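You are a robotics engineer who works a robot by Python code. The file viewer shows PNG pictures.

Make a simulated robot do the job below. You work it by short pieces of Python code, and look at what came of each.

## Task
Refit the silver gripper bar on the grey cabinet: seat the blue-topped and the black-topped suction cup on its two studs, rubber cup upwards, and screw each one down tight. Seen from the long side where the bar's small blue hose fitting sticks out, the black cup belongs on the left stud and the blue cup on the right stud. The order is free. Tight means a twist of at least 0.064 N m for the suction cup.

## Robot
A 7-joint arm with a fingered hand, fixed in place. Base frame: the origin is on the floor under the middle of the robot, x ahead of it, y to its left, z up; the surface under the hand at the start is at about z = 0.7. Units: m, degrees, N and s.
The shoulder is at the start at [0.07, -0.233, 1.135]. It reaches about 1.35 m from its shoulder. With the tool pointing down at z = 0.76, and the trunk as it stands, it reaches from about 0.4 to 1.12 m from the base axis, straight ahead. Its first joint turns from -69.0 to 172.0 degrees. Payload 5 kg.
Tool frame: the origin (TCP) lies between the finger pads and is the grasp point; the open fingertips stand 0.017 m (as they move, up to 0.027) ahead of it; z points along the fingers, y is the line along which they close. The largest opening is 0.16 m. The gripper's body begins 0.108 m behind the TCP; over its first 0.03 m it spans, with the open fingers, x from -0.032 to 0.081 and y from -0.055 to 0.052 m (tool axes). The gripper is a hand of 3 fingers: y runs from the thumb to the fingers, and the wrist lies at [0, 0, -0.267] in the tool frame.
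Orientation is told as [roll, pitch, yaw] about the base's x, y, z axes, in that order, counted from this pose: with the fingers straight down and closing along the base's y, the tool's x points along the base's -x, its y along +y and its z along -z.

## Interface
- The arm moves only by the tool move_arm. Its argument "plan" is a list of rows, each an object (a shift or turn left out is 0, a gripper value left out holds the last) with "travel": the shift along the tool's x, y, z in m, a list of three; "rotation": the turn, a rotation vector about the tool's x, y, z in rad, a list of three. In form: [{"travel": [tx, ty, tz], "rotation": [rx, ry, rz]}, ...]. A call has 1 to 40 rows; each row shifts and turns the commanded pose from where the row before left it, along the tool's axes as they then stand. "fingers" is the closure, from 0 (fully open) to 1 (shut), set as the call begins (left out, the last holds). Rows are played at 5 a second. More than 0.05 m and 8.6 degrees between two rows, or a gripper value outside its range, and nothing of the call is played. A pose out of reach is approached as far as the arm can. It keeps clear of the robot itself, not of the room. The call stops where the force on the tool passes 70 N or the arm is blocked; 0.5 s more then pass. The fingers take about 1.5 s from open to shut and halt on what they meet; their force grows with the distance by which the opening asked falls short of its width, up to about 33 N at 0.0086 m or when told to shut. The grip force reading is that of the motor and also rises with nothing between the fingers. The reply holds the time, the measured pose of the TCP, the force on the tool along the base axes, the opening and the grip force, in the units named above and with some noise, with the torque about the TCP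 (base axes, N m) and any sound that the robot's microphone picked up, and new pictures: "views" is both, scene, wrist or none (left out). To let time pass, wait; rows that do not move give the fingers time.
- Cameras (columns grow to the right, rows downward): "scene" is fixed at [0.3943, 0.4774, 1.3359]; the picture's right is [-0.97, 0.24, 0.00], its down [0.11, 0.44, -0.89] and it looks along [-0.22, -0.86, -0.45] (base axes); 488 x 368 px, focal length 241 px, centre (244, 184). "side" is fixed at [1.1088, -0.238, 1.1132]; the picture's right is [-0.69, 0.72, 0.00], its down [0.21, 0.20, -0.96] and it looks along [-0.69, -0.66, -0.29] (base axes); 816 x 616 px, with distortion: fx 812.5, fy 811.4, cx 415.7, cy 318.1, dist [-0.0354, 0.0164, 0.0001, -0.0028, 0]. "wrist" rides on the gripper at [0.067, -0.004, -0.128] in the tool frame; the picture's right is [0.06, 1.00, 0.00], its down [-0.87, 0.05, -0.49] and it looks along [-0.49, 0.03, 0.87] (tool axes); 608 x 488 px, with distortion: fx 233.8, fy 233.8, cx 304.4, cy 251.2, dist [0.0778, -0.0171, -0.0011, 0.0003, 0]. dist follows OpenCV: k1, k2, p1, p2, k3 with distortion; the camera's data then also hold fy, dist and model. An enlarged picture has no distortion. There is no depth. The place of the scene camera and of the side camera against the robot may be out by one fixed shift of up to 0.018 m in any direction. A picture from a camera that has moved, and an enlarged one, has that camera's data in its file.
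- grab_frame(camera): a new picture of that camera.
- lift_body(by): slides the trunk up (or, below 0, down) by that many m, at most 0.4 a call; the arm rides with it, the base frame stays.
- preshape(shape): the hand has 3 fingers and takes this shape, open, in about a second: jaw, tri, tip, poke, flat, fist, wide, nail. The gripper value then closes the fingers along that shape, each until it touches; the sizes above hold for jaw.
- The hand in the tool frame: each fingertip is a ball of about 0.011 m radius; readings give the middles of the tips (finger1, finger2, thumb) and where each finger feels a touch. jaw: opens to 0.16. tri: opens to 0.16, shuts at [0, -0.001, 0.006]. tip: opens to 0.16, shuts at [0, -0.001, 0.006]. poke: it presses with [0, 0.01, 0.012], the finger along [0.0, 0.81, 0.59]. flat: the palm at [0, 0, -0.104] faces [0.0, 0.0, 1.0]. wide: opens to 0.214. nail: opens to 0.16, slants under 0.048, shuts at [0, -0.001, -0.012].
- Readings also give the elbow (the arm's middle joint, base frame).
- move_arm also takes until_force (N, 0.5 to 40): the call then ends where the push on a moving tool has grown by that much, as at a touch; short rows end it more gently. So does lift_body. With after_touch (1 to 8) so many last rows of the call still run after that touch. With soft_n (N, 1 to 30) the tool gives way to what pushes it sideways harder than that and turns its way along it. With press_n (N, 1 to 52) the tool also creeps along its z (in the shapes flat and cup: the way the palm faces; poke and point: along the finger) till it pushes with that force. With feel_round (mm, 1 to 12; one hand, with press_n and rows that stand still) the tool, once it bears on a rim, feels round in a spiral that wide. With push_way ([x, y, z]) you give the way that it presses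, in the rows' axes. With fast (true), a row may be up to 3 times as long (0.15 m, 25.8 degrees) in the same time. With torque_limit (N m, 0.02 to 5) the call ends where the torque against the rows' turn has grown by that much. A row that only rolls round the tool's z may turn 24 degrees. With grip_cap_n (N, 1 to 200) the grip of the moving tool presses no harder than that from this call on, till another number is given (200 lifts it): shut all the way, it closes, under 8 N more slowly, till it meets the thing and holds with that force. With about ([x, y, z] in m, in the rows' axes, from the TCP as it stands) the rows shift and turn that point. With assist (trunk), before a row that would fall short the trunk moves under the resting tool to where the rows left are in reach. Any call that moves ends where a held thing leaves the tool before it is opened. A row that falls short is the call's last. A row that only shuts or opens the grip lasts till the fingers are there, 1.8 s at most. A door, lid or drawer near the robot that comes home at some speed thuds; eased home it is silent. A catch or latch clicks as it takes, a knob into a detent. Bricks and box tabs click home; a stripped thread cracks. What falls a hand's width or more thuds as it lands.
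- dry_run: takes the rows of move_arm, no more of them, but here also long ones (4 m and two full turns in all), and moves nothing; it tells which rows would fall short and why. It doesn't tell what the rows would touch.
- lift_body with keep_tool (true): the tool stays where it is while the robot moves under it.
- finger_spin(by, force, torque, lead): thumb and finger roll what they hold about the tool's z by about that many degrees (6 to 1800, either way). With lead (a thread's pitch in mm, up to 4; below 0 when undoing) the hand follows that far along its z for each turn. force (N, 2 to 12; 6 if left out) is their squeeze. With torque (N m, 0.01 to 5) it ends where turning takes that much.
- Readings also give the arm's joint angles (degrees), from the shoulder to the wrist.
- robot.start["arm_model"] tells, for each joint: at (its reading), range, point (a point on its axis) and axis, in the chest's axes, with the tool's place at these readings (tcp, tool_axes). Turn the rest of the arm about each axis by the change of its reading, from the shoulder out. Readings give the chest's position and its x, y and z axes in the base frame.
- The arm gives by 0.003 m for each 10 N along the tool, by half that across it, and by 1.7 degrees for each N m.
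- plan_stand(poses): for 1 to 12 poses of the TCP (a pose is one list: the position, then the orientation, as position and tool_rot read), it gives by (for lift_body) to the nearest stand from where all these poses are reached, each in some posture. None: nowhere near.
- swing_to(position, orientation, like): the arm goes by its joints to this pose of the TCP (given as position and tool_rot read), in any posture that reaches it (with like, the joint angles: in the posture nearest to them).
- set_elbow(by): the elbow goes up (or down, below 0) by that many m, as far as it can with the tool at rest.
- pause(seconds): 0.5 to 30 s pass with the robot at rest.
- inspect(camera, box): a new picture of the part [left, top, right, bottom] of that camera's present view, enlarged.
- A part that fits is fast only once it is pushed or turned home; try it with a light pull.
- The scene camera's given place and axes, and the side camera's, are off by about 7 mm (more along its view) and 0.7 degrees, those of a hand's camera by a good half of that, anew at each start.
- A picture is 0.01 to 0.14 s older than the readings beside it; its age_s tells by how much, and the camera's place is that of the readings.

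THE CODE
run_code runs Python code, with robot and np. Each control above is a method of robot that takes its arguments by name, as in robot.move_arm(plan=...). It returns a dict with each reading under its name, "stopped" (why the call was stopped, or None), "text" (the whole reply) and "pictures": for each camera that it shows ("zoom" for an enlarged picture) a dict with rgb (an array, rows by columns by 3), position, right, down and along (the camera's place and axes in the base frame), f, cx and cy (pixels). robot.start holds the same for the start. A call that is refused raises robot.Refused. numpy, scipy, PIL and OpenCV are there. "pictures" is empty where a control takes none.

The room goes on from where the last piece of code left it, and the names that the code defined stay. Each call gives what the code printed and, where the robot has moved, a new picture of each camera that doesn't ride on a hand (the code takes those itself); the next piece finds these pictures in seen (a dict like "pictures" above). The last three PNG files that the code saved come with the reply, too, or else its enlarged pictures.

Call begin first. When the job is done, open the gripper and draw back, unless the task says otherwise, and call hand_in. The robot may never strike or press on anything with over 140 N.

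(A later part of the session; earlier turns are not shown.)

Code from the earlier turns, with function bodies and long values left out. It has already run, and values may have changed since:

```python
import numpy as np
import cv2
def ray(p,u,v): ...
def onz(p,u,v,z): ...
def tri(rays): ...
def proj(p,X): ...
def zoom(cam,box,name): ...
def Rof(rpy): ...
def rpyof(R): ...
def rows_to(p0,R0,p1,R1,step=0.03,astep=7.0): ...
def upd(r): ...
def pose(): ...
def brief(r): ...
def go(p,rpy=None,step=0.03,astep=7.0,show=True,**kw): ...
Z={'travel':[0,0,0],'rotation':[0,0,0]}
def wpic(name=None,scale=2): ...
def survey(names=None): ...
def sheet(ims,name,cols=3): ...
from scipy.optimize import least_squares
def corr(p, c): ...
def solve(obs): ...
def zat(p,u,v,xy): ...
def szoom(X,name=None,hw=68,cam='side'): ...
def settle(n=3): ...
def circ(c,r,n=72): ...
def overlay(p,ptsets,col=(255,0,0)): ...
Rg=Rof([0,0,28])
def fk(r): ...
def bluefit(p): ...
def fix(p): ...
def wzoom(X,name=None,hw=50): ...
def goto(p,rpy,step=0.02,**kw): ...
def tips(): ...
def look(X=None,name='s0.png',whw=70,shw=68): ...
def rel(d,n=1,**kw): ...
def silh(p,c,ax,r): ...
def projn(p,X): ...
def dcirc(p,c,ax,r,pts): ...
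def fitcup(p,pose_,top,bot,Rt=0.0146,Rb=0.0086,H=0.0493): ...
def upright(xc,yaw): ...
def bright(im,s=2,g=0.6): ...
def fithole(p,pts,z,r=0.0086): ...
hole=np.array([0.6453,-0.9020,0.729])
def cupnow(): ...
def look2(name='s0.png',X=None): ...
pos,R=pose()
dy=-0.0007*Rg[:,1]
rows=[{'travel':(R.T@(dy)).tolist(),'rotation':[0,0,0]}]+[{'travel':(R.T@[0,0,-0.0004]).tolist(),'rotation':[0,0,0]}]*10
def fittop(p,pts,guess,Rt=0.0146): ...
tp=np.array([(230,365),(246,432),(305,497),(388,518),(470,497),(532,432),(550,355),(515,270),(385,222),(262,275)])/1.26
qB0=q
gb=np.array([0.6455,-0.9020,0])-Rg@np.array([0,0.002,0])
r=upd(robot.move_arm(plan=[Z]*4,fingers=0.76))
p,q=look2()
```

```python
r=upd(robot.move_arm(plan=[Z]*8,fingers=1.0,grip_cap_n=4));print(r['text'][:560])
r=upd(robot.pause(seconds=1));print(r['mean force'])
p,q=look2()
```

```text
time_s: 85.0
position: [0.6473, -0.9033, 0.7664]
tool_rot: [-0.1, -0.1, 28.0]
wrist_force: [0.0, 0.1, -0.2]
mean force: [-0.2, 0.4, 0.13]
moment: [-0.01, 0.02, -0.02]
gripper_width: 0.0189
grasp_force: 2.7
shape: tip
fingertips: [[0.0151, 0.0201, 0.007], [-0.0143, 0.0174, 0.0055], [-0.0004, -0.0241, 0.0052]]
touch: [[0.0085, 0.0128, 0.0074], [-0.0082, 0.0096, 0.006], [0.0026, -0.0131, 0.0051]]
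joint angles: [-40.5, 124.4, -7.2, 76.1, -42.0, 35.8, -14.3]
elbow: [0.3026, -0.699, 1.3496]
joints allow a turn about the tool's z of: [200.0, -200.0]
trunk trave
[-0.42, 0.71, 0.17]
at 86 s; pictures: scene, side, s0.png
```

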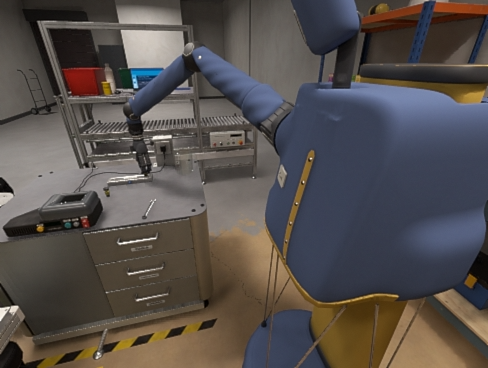

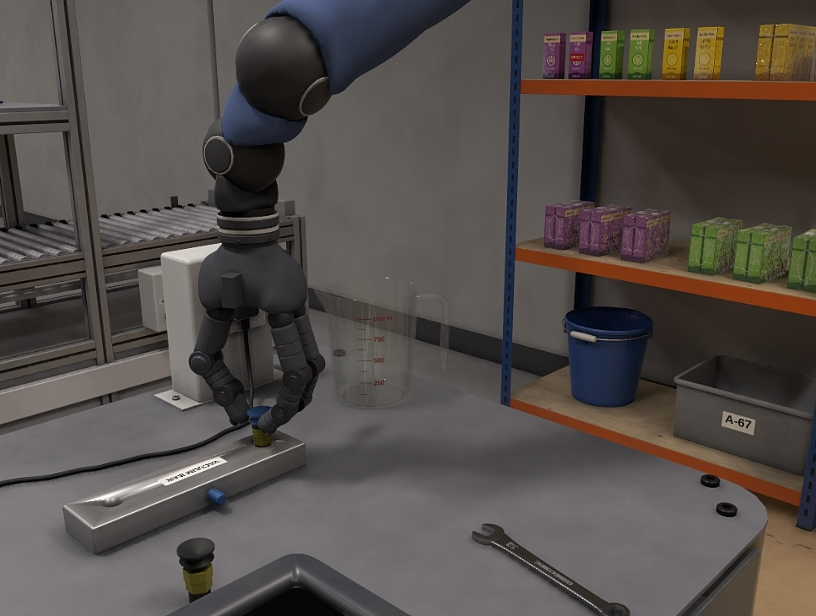

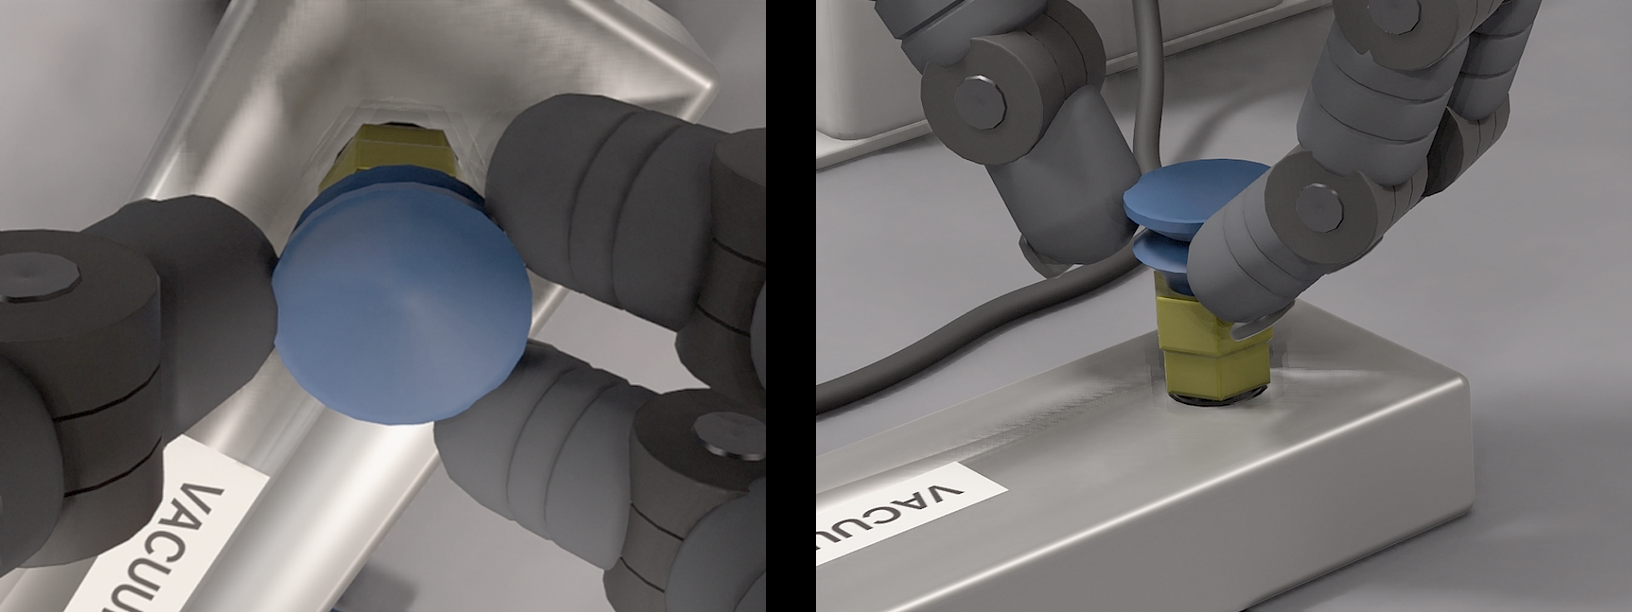

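```python
def circ3(t):
    t=np.array(t)[:,:2];A=np.c_[2*t,np.ones(len(t))];k=np.linalg.lstsq(A,(t**2).sum(1),rcond=None)[0];return k[:2].round(4),round(float(np.sqrt(k[2]+k[0]**2+k[1]**2)),4)
print(circ3(r['touch']))
r=upd(robot.move_arm(plan=[Z]*3,fingers=0.80))
r=upd(robot.move_arm(plan=[{'travel':[0.0016,0.0005,0],'rotation':[0,0,0]}]+[Z]*2));brief(r)
r=upd(robot.move_arm(plan=[Z]*6,fingers=1.0,grip_cap_n=4));print(r['fingertips'],r['touch'],circ3(r['touch']))
r=upd(robot.finger_spin(by=90,force=6,torque=0.09,lead=1.3));print(r['text'])
p,q=look2()
```

```text
(array([0.0022, 0.0009]), 0.0138)
{'time_s': 88.3, 'position': [0.6437, -0.9043, 0.7673], 'tool_rot': [-0.1, -0.1, 28.2], 'wrist_force': [0.9, -0.3, 0.1], 'moment': [-0.01, 0.01, 0.05], 'gripper_width': 0.031, 'grasp_force': 0.1, 'stopped': None}
[[0.0151, 0.017, 0.0066], [-0.0147, 0.0193, 0.0061], [0.0, -0.0245, 0.0047]] [[0.01, 0.0097, 0.0059], [-0.0095, 0.0124, 0.0056], [-0.0006, -0.0135, 0.0048]] (array([-0.0012,  0.0008]), 0.0143)
time_s: 97.7
position: [0.6442, -0.9041, 0.7655]
tool_rot: [0.0, 0.1, -62.4]
wrist_force: [-0.5, -0.1, 0.4]
mean force: [-0.33, 0.63, -0.1]
moment: [-0.04, 0.02, 0.0]
gripper_width: 0.0254
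grasp_force: 0.1
shape: tip
fingertips: [[0.015, 0.024, 0.0069], [-0.0149, 0.0231, 0.007], [0.0001, -0.0256, 0.0051]]
joint angles: [-43.0, 114.6, 11.7, 72.8, -61.9, 26.3, 63.8]
elbow: [0.2618, -0.7412, 1.2872]
trunk travel left (down, up): [-0.526, 0.414]
chest position: [0.0039, -0.0075, 1.1344]
chest axes: [[1.0, 0.0, -0.0033], [0.0, 1.0, 0.0068], [0.0033, -0.0068, 1.0]]
fingers rolled: 90.0
strokes: 2
at 98 s; pictures: scene, side, s0.png
```

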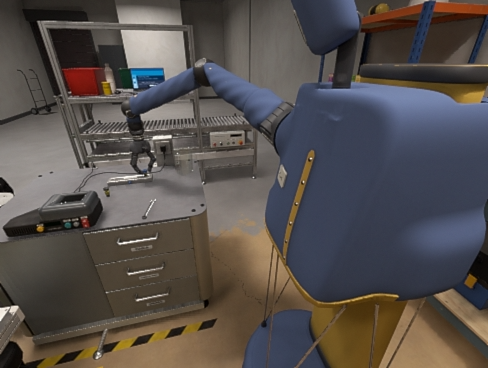

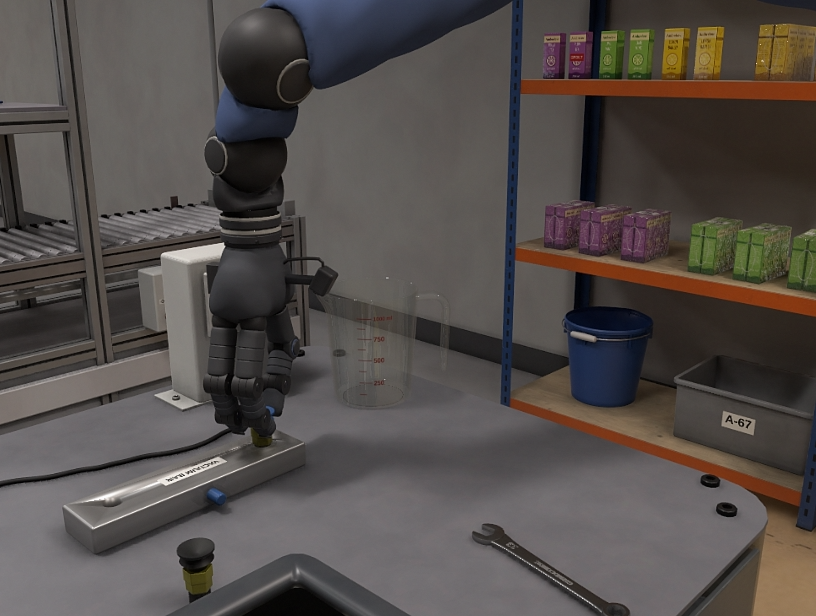

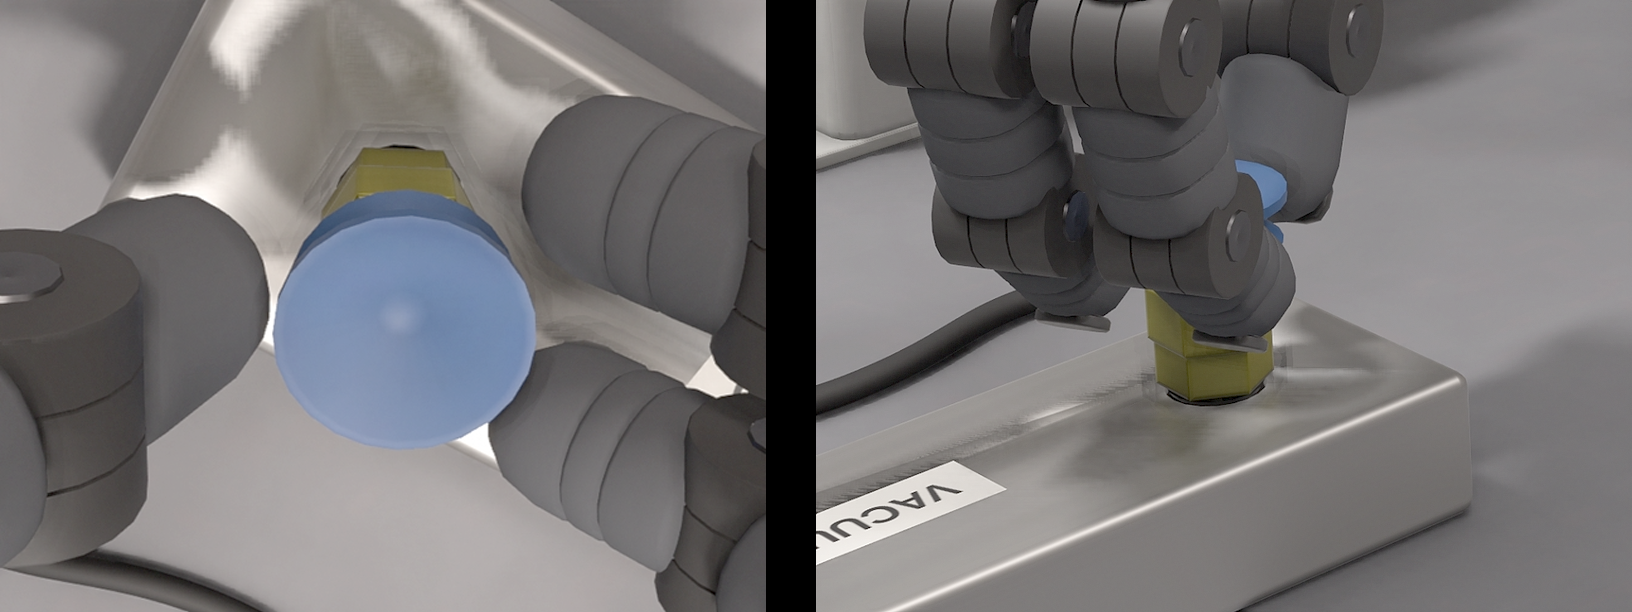

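```python
def shift(a,b,box):
    g=lambda im:cv2.cvtColor(im[box[1]:box[3],box[0]:box[2]],cv2.COLOR_RGB2GRAY).astype(np.float32)
    w=cv2.createHanningWindow((box[2]-box[0],box[3]-box[1]),cv2.CV_32F)
    return np.round(cv2.phaseCorrelate(g(a['rgb']),g(b['rgb']),w)[0],2)
print('label',shift(qB0,q,(0,440,220,570)),'socket',shift(qB0,q,(0,80,60,180)))
axis_xy=np.array([0.6452,-0.9027])
def back(yaw,z,xy=None):
    xy=axis_xy if xy is None else xy
    upd(robot.move_arm(plan=[Z]*2,fingers=0.74))
    return goto(np.array([xy[0],xy[1],z]),[0,0,yaw],step=0.01)
r=back(40,0.766)
p,q=look2('s0.png');print('label',shift(qB0,q,(0,440,220,570)),'cup',shift(qB0,q,(295,145,470,280)))
r=upd(robot.move_arm(plan=[Z]*6,fingers=1.0,grip_cap_n=4));print(r['fingertips'],r.get('touch'),circ3(r['touch']))
r=upd(robot.finger_spin(by=120,force=6,torque=0.09,lead=1.3));print(r['text'])
p,q=look2('s1.png');print('label',shift(qB0,q,(0,440,220,570)))
```

```text
label [-1.3  -0.32] socket [-0.02 -0.04]
{'time_s': 102.6, 'position': [0.6449, -0.9013, 0.7645], 'tool_rot': [0.3, 0.2, 40.1], 'wrist_force': [-0.1, -0.2, 0.6], 'moment': [0.01, -0.02, 0.01], 'gripper_width': 0.0398, 'grasp_force': 0.0, 'stopped': None}
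label [-1.32 -0.33] cup [-1.24  1.17]
[[0.0148, 0.0164, 0.0052], [-0.0149, 0.0151, 0.0066], [-0.001, -0.0253, 0.0053]] [[0.0109, 0.0086, 0.006], [-0.0087, 0.0093, 0.0067], [0.001, -0.0155, 0.0045]] (array([ 0.0007, -0.0013]), 0.0142)
time_s: 113.0
position: [0.647, -0.9029, 0.764]
tool_rot: [-0.3, 0.0, -79.7]
wrist_force: [-1.2, 0.6, -0.5]
mean force: [-0.7, -0.59, -0.02]
moment: [-0.01, 0.01, -0.03]
gripper_width: 0.0276
grasp_force: 0.2
shape: tip
fingertips: [[0.0141, 0.0233, 0.0059], [-0.0154, 0.0236, 0.0065], [-0.001, -0.0253, 0.0053]]
touch: [-, -, [0.0008, -0.0152, 0.0058]]
joint angles: [-44.8, 114.1, 14.7, 71.9, -63.6, 25.4, 80.3]
elbow: [0.2608, -0.7416, 1.2794]
trunk travel left (down, up): [-0.526, 0.414]
chest position: [0.0038, -0.0076, 1.1343]
chest axes: [[1.0, -0.0001, -0.0032], [0.0001, 1.0, 0.0069], [0.0032, -0.0069, 1.0]]
fingers rolled: 120.0
strokes: 2
label [ 2.34 -1.45]
at 113 s; pictures: scene, side, s0.png, s1.png
```

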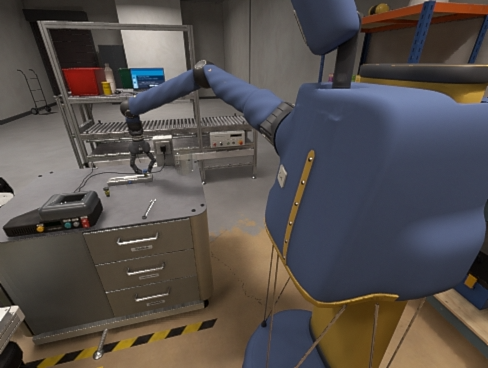

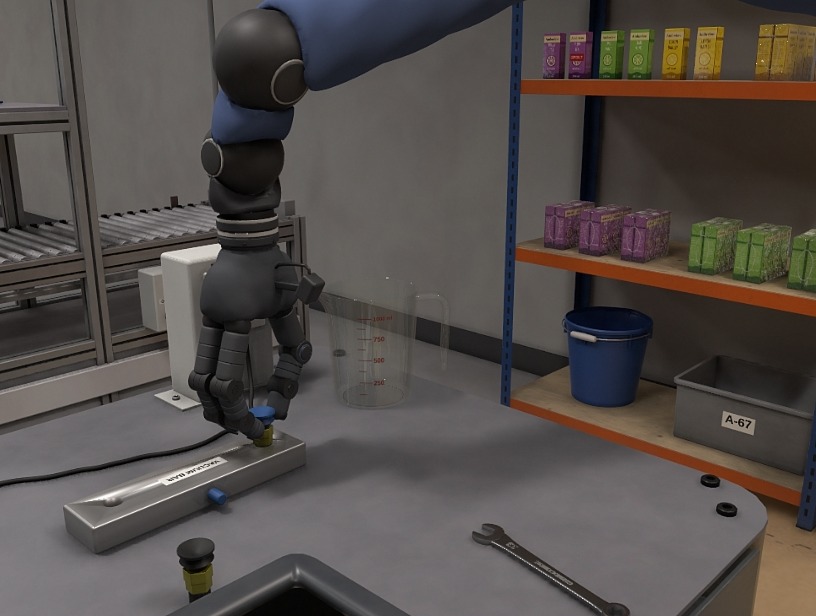

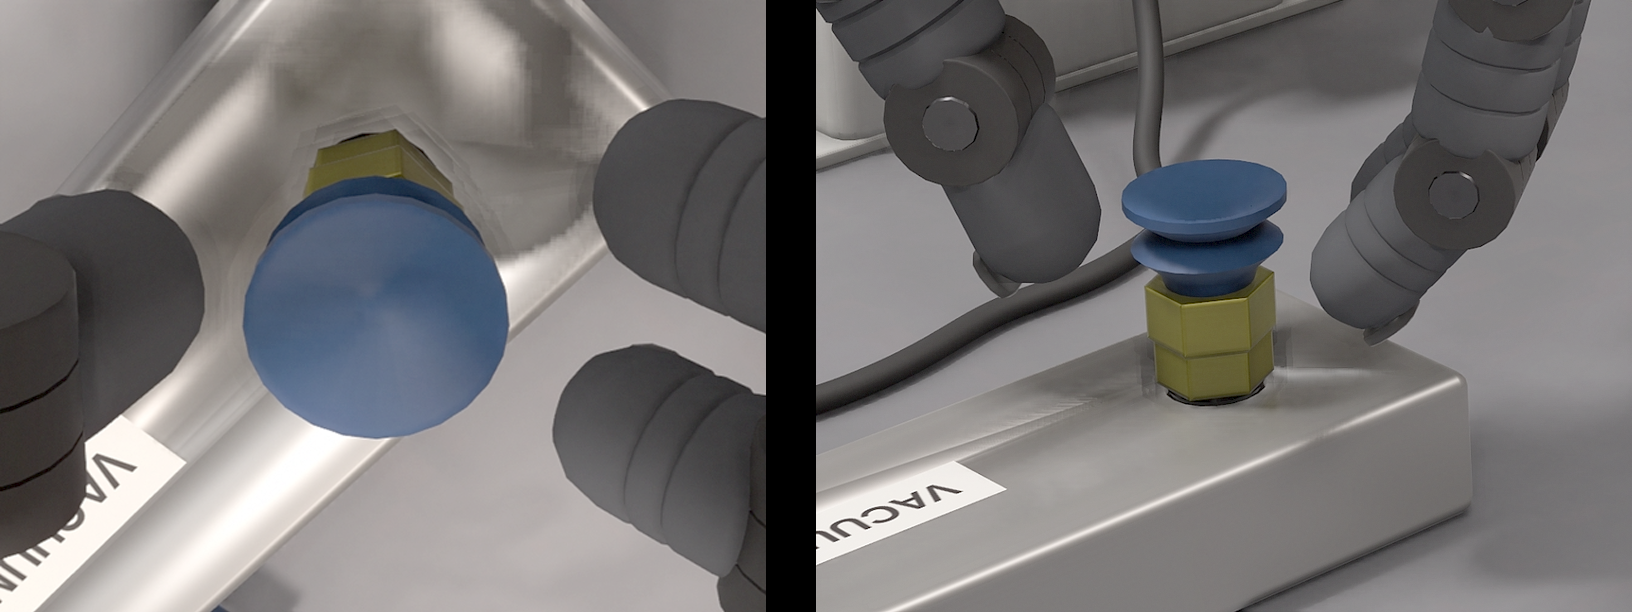

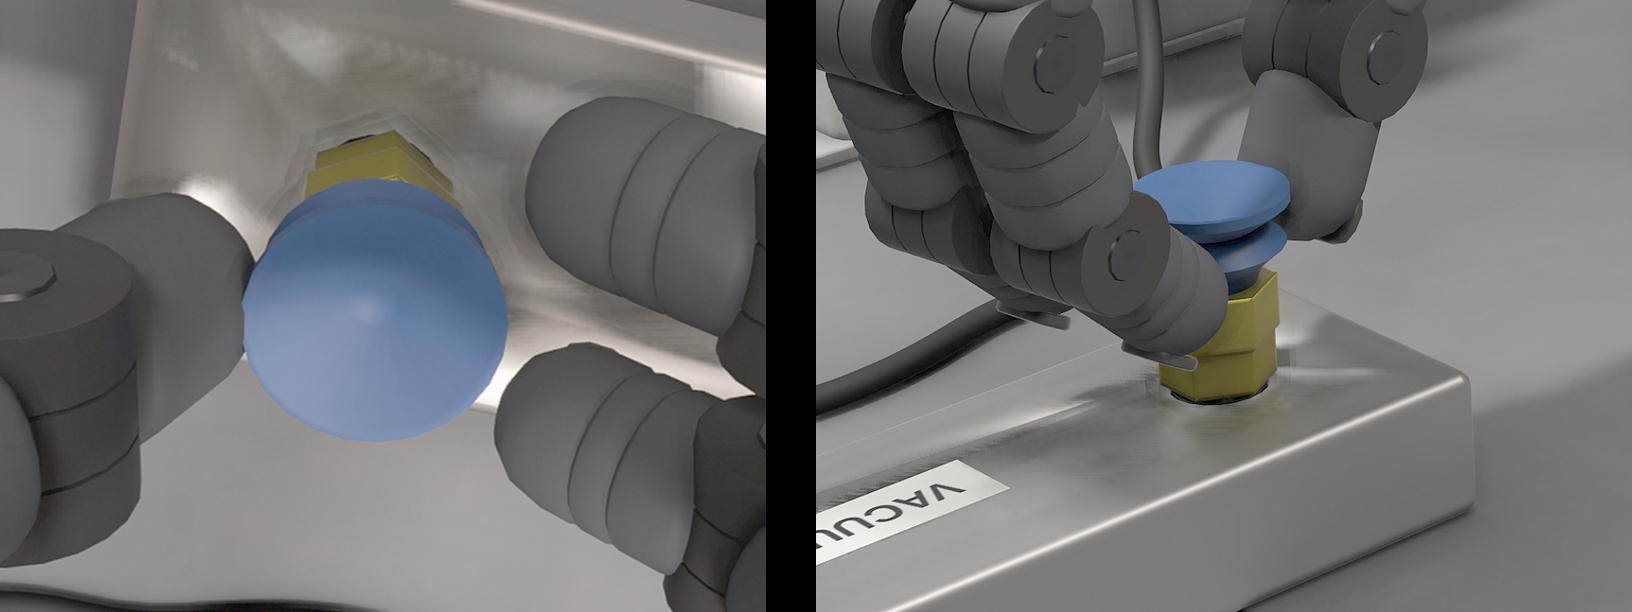

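```python
def centre(maxit=2,tol=0.0011,want=(0,0.0008)):
    for i in range(maxit+1):
        r=upd(robot.move_arm(plan=[Z]*6,fingers=1.0,grip_cap_n=3))
        t=r.get('touch')
        if t is None or any((x is None) or isinstance(x,str) for x in t):
            r=upd(robot.move_arm(plan=[Z]*3,fingers=1.0,grip_cap_n=4));t=r.get('touch')
        try:
            c,rad=circ3(t)
        except Exception as e:
            print('touch',t,r['fingertips']);return None
        e=c-np.array(want);print('centre',c,rad,r['position'])
        if np.linalg.norm(e)<tol or i==maxit: 
            pos,R=pose();return (pos+R@[c[0],c[1],0])[:2]
        upd(robot.move_arm(plan=[Z]*2,fingers=0.80))
        upd(robot.move_arm(plan=[{'travel':[0.7*e[0],0.7*e[1],0],'rotation':[0,0,0]}]+[Z]*2))
def stroke(z,by=120,torque=0.09,force=6,yaw=40,name='s1.png'):
    global axis_xy
    back(yaw,z,axis_xy-(Rof([0,0,yaw])@[0,0.0008,0])[:2])
    p,q=look2('s0.png');print('label',shift(qB0,q,LB),'cup',shift(qB0,q,CB))
    c=centre()
    if c is not None: axis_xy=c
    r=upd(robot.finger_spin(by=by,force=force,torque=torque,lead=1.3))
    print(r['stopped'],r['tool_rot'],r['position'],r.get('mean force'),r['moment'],r['text'][r['text'].find('fingers rolled'):])
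    p,q=look2(name);return r
LB=(0,440,220,570);CB=(295,145,470,280)
axis_xy=np.array([0.6455,-0.9020])
r=stroke(0.765)
```

```text
{'time_s': 118.6, 'position': [0.6436, -0.9041, 0.765], 'tool_rot': [0.0, 0.0, 39.6], 'wrist_force': [-0.8, 0.1, 0.4], 'moment': [0.0, 0.0, 0.02], 'gripper_width': 0.0407, 'grasp_force': 0.0, 'stopped': None}
label [ 2.45 -1.44] cup [0.48 1.32]
centre [-0.0002  0.001 ] 0.0139 [0.6436, -0.9041, 0.7649]
None [0.1, 0.2, -79.9] [0.6439, -0.9033, 0.7648] [-0.34, 0.15, 0.16] [0.02, -0.01, -0.01] fingers rolled: 120.0
strokes: 2
at 129 s; pictures: scene, side, s0.png, s1.png
```

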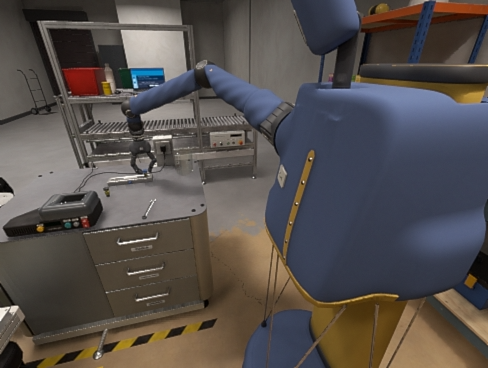

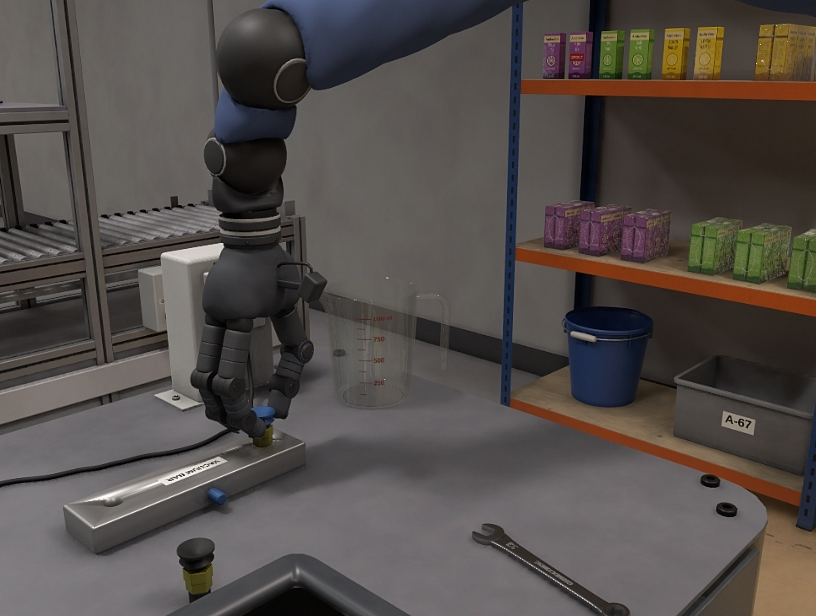

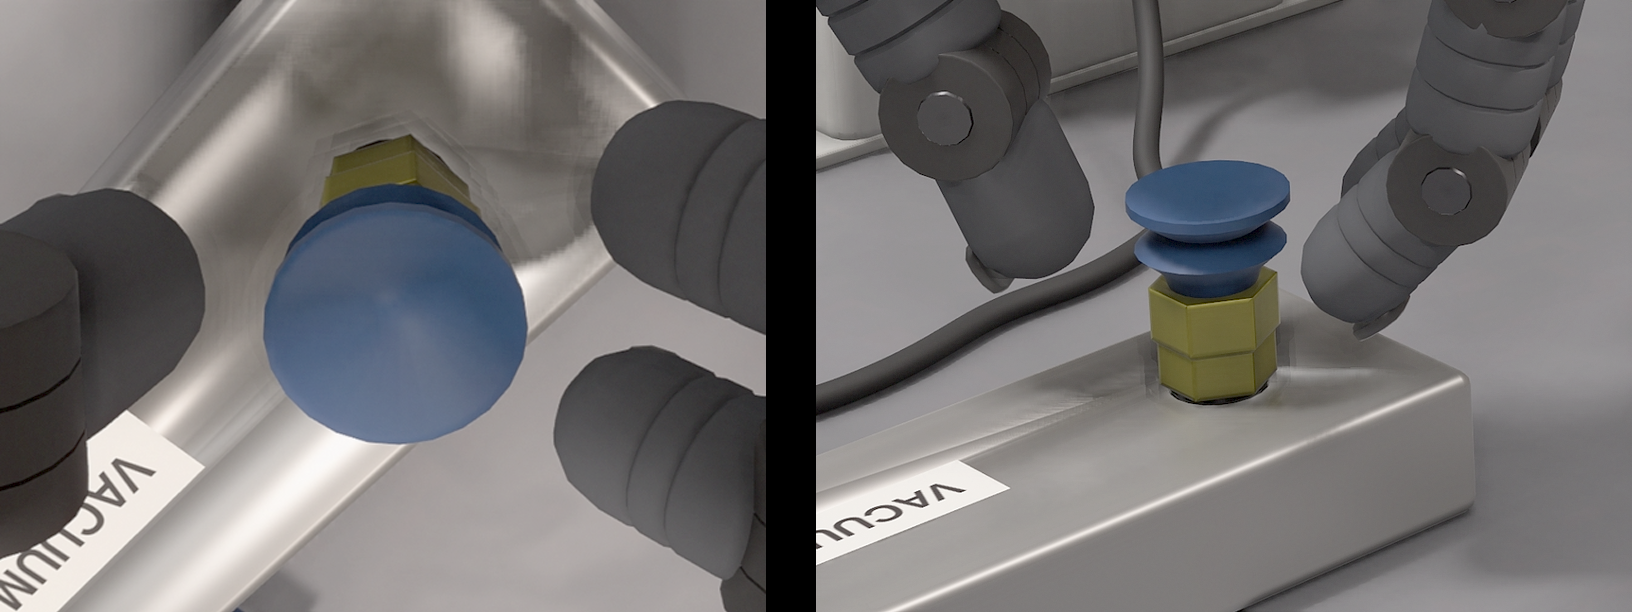

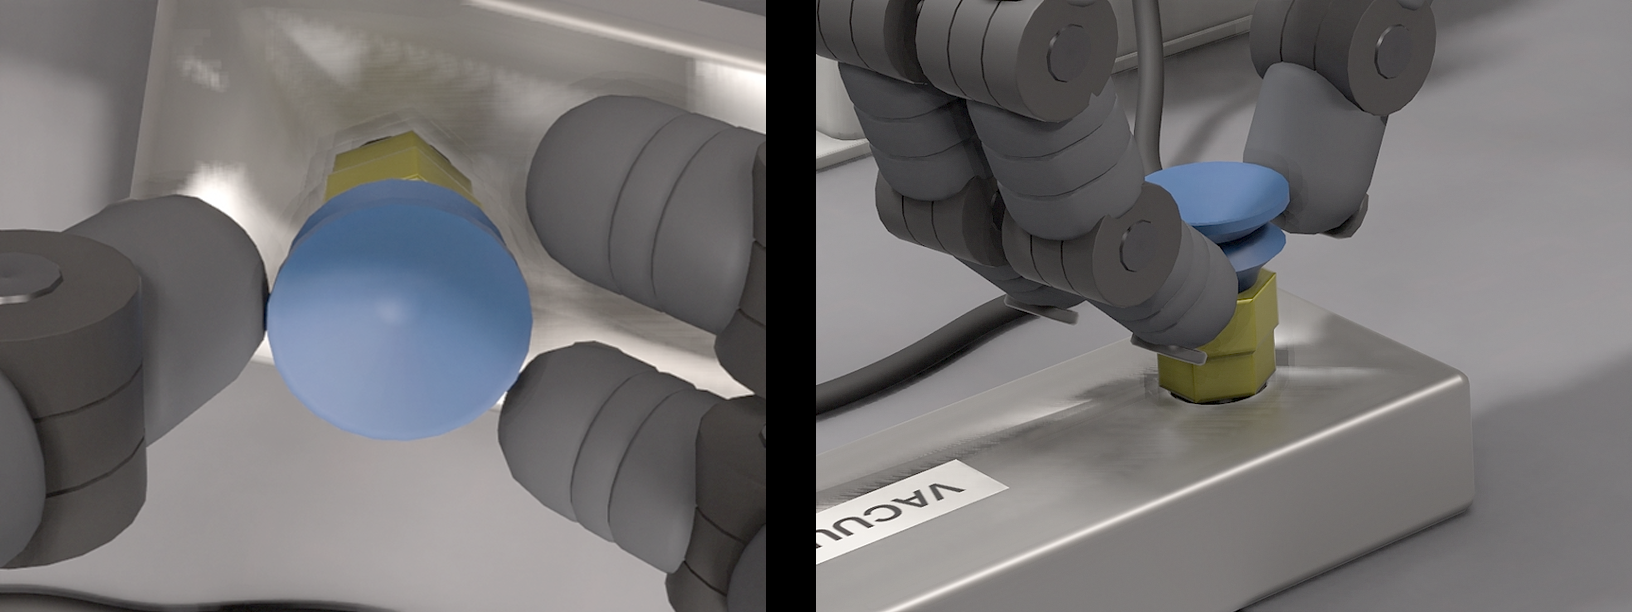

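```python
r=stroke(0.765)
```

```text
{'time_s': 134.1, 'position': [0.6435, -0.9028, 0.7648], 'tool_rot': [0.1, 0.1, 39.7], 'wrist_force': [-0.2, -0.8, 0.4], 'moment': [-0.01, 0.0, -0.03], 'gripper_width': 0.0412, 'grasp_force': 0.1, 'stopped': None}
label [ 1.21 -1.55] cup [0.09 3.12]
centre [-0.0013  0.0002] 0.0144 [0.6433, -0.9023, 0.7647]
centre [-0.0003 -0.0002] 0.0139 [0.6443, -0.9033, 0.7642]
None [-0.1, 0.0, -80.1] [0.6442, -0.9034, 0.764] [0.38, -0.64, 0.25] [0.03, -0.03, 0.01] fingers rolled: 120.0
strokes: 2
at 148 s; pictures: scene, side, s0.png, s1.png
```

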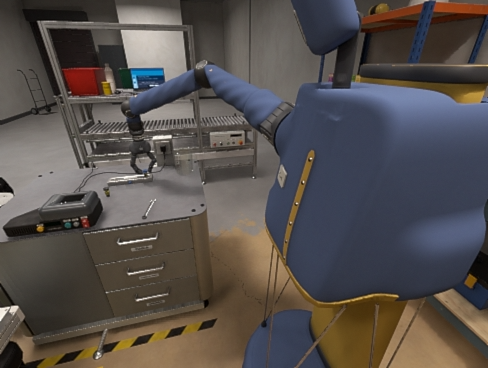

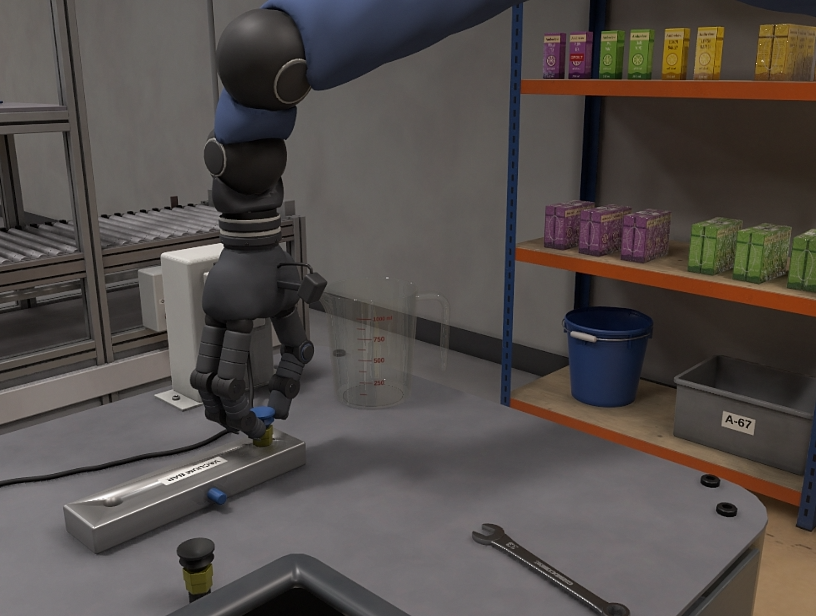

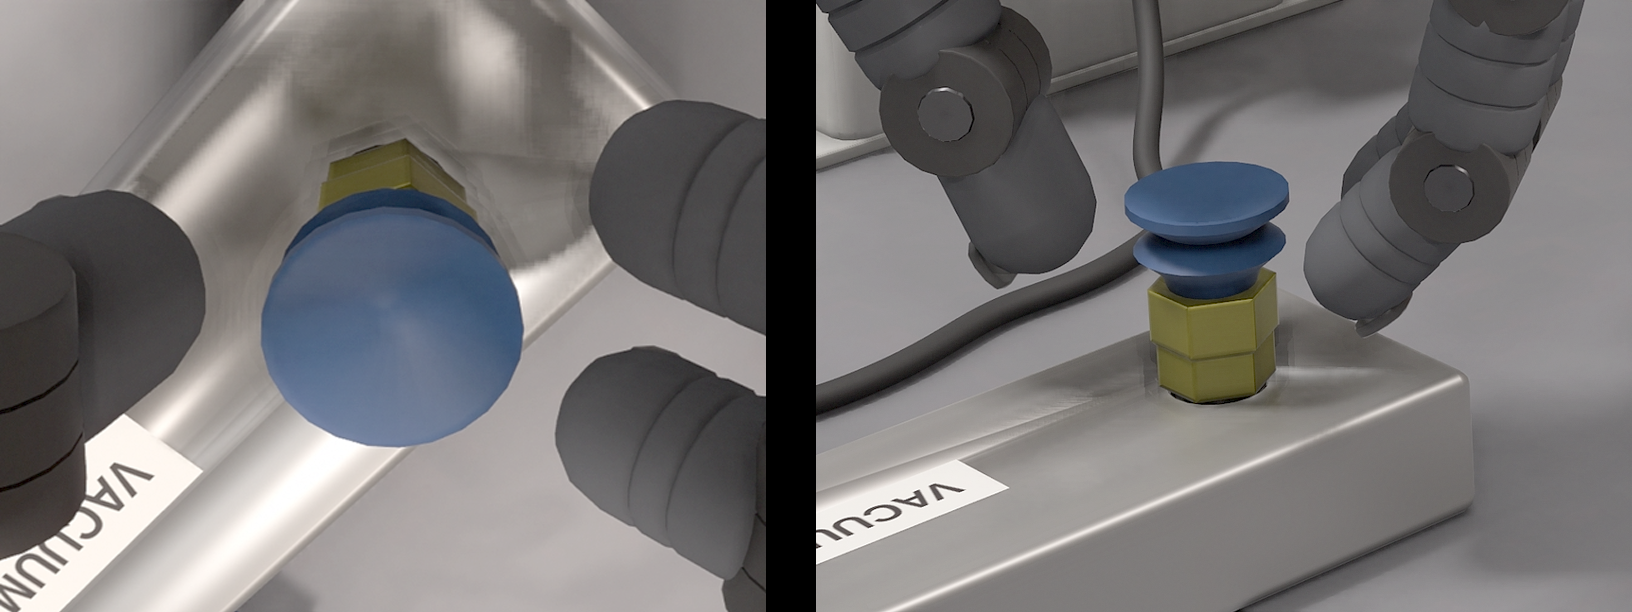

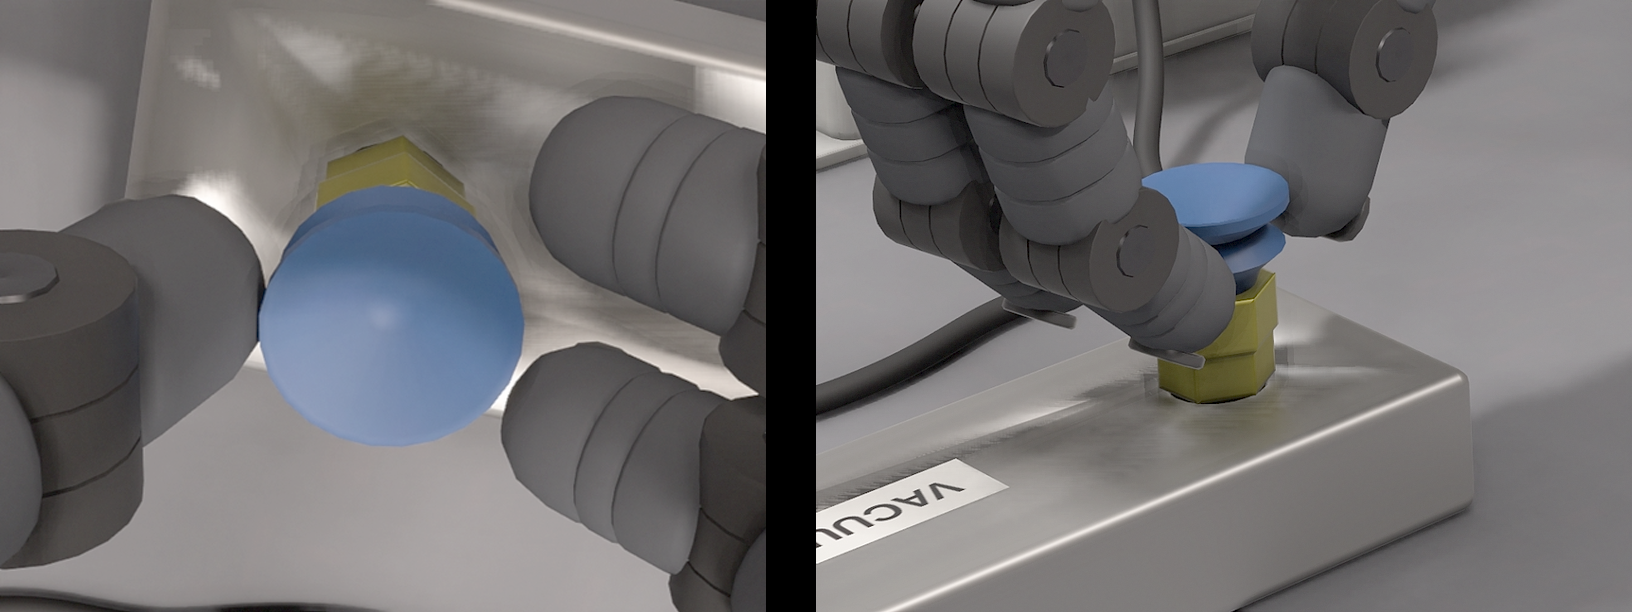

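```python
r=stroke(0.7645)
```

```text
{'time_s': 153.3, 'position': [0.6462, -0.904, 0.7654], 'tool_rot': [-0.2, -0.1, 39.8], 'wrist_force': [-1.0, 0.7, 0.4], 'moment': [0.0, -0.02, -0.01], 'gripper_width': 0.0413, 'grasp_force': 0.0, 'stopped': None}
label [ 1.49 -2.47] cup [0.49 4.23]
centre [-0.0005  0.0013] 0.014 [0.6463, -0.9042, 0.765]
the twist at the wrist rose to the torque asked for [-0.1, 0.0, -105.0] [0.6444, -0.9038, 0.7651] [0.73, 0.52, 0.31] [0.03, -0.01, 0.0] fingers rolled: 101.0
strokes: 3
stopped: the twist at the wrist rose to the torque asked for
at 171 s; pictures: scene, side, s0.png, s1.png
```

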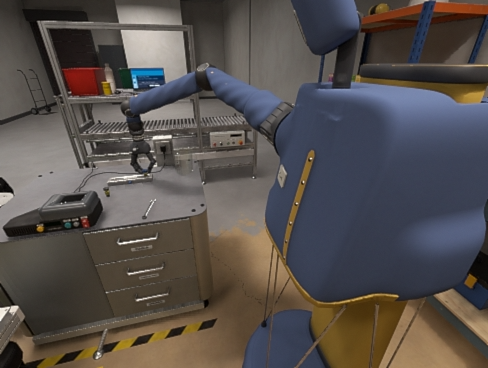

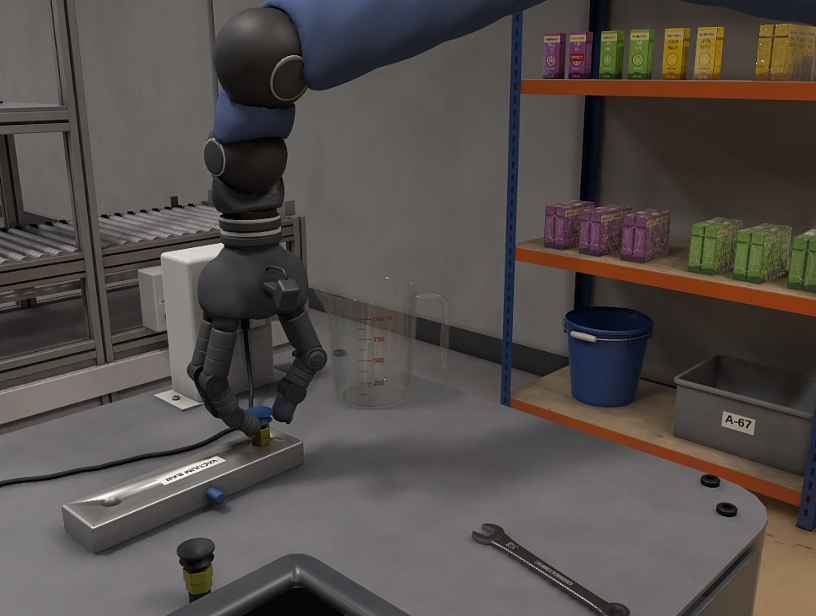

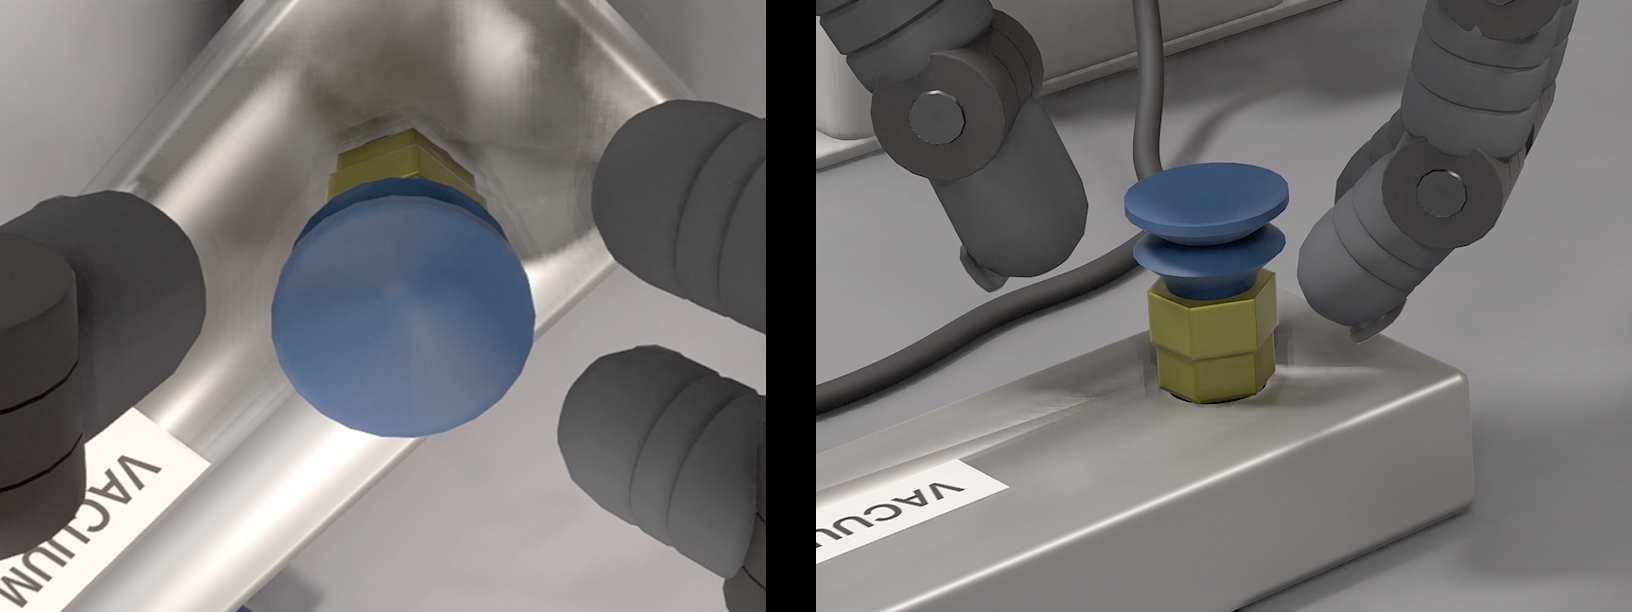

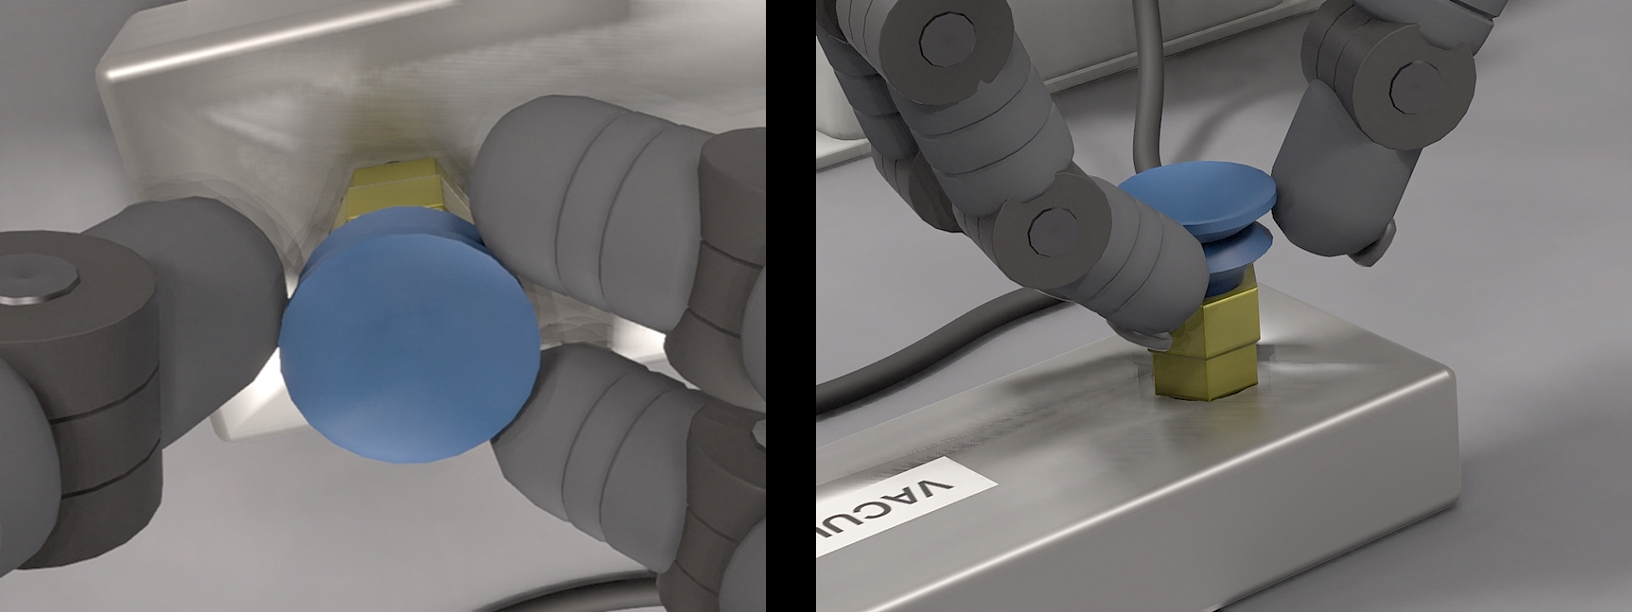

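```python
print(r['text'])
pos,R=pose();axis_xy=(pos+R@[-0.0015,0.002,0])[:2]
back(28,0.7645,axis_xy-(Rg@[0,0.001,0])[:2])
p,q=look2('s0.png');qT0=q;print('label',shift(qB0,q,LB),'cup',shift(qB0,q,CB))
def meanM(n=10):
    M=[];F=[]
    for i in range(n):
        r=upd(robot.pause(seconds=0.5));M.append(r['moment']);F.append(r['mean force'])
    return np.mean(M,0),np.mean(F,0)
M0,F0=meanM(16);print('free',M0.round(3),F0.round(2))
c=centre(want=(0,0.0015))
```

```text
time_s: 171.1
position: [0.6444, -0.9038, 0.7651]
tool_rot: [-0.1, 0.0, -105.0]
wrist_force: [0.4, 0.8, 0.2]
mean force: [0.73, 0.52, 0.31]
moment: [0.03, -0.01, 0.0]
gripper_width: 0.0228
grasp_force: 0.1
shape: tip
fingertips: [[0.0152, 0.0185, 0.0055], [-0.0151, 0.0229, 0.0069], [0.0001, -0.0236, 0.004]]
touch: [[0.0068, 0.0128, 0.0065], -, -]
joint angles: [-45.6, 112.1, 18.6, 71.7, -66.5, 23.0, 103.7]
elbow: [0.2536, -0.748, 1.2669]
trunk travel left (down, up): [-0.526, 0.414]
chest position: [0.0039, -0.0075, 1.1343]
chest axes: [[1.0, 0.0, -0.0032], [0.0, 1.0, 0.0068], [0.0032, -0.0068, 1.0]]
fingers rolled: 101.0
strokes: 3
stopped: the twist at the wrist rose to the torque asked for
{'time_s': 177.1, 'position': [0.6464, -0.9063, 0.7648], 'tool_rot': [-0.5, -0.2, 28.2], 'wrist_force': [-0.2, -0.1, -1.2], 'moment': [-0.01, 0.0, 0.05], 'gripper_width': 0.0411, 'grasp_force': 0.2, 'stopped': None}
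label [-9.21 -4.57] cup [-12.65   2.08]
free [ 0.003 -0.006  0.001] [-0.11 -0.06 -0.02]
centre [ 0.0017 -0.0001] 0.0145 [0.6465, -0.9066, 0.7647]
centre [-0.      0.0005] 0.0138 [0.6458, -0.907, 0.7638]
at 192 s; pictures: scene, side, s0.png
```

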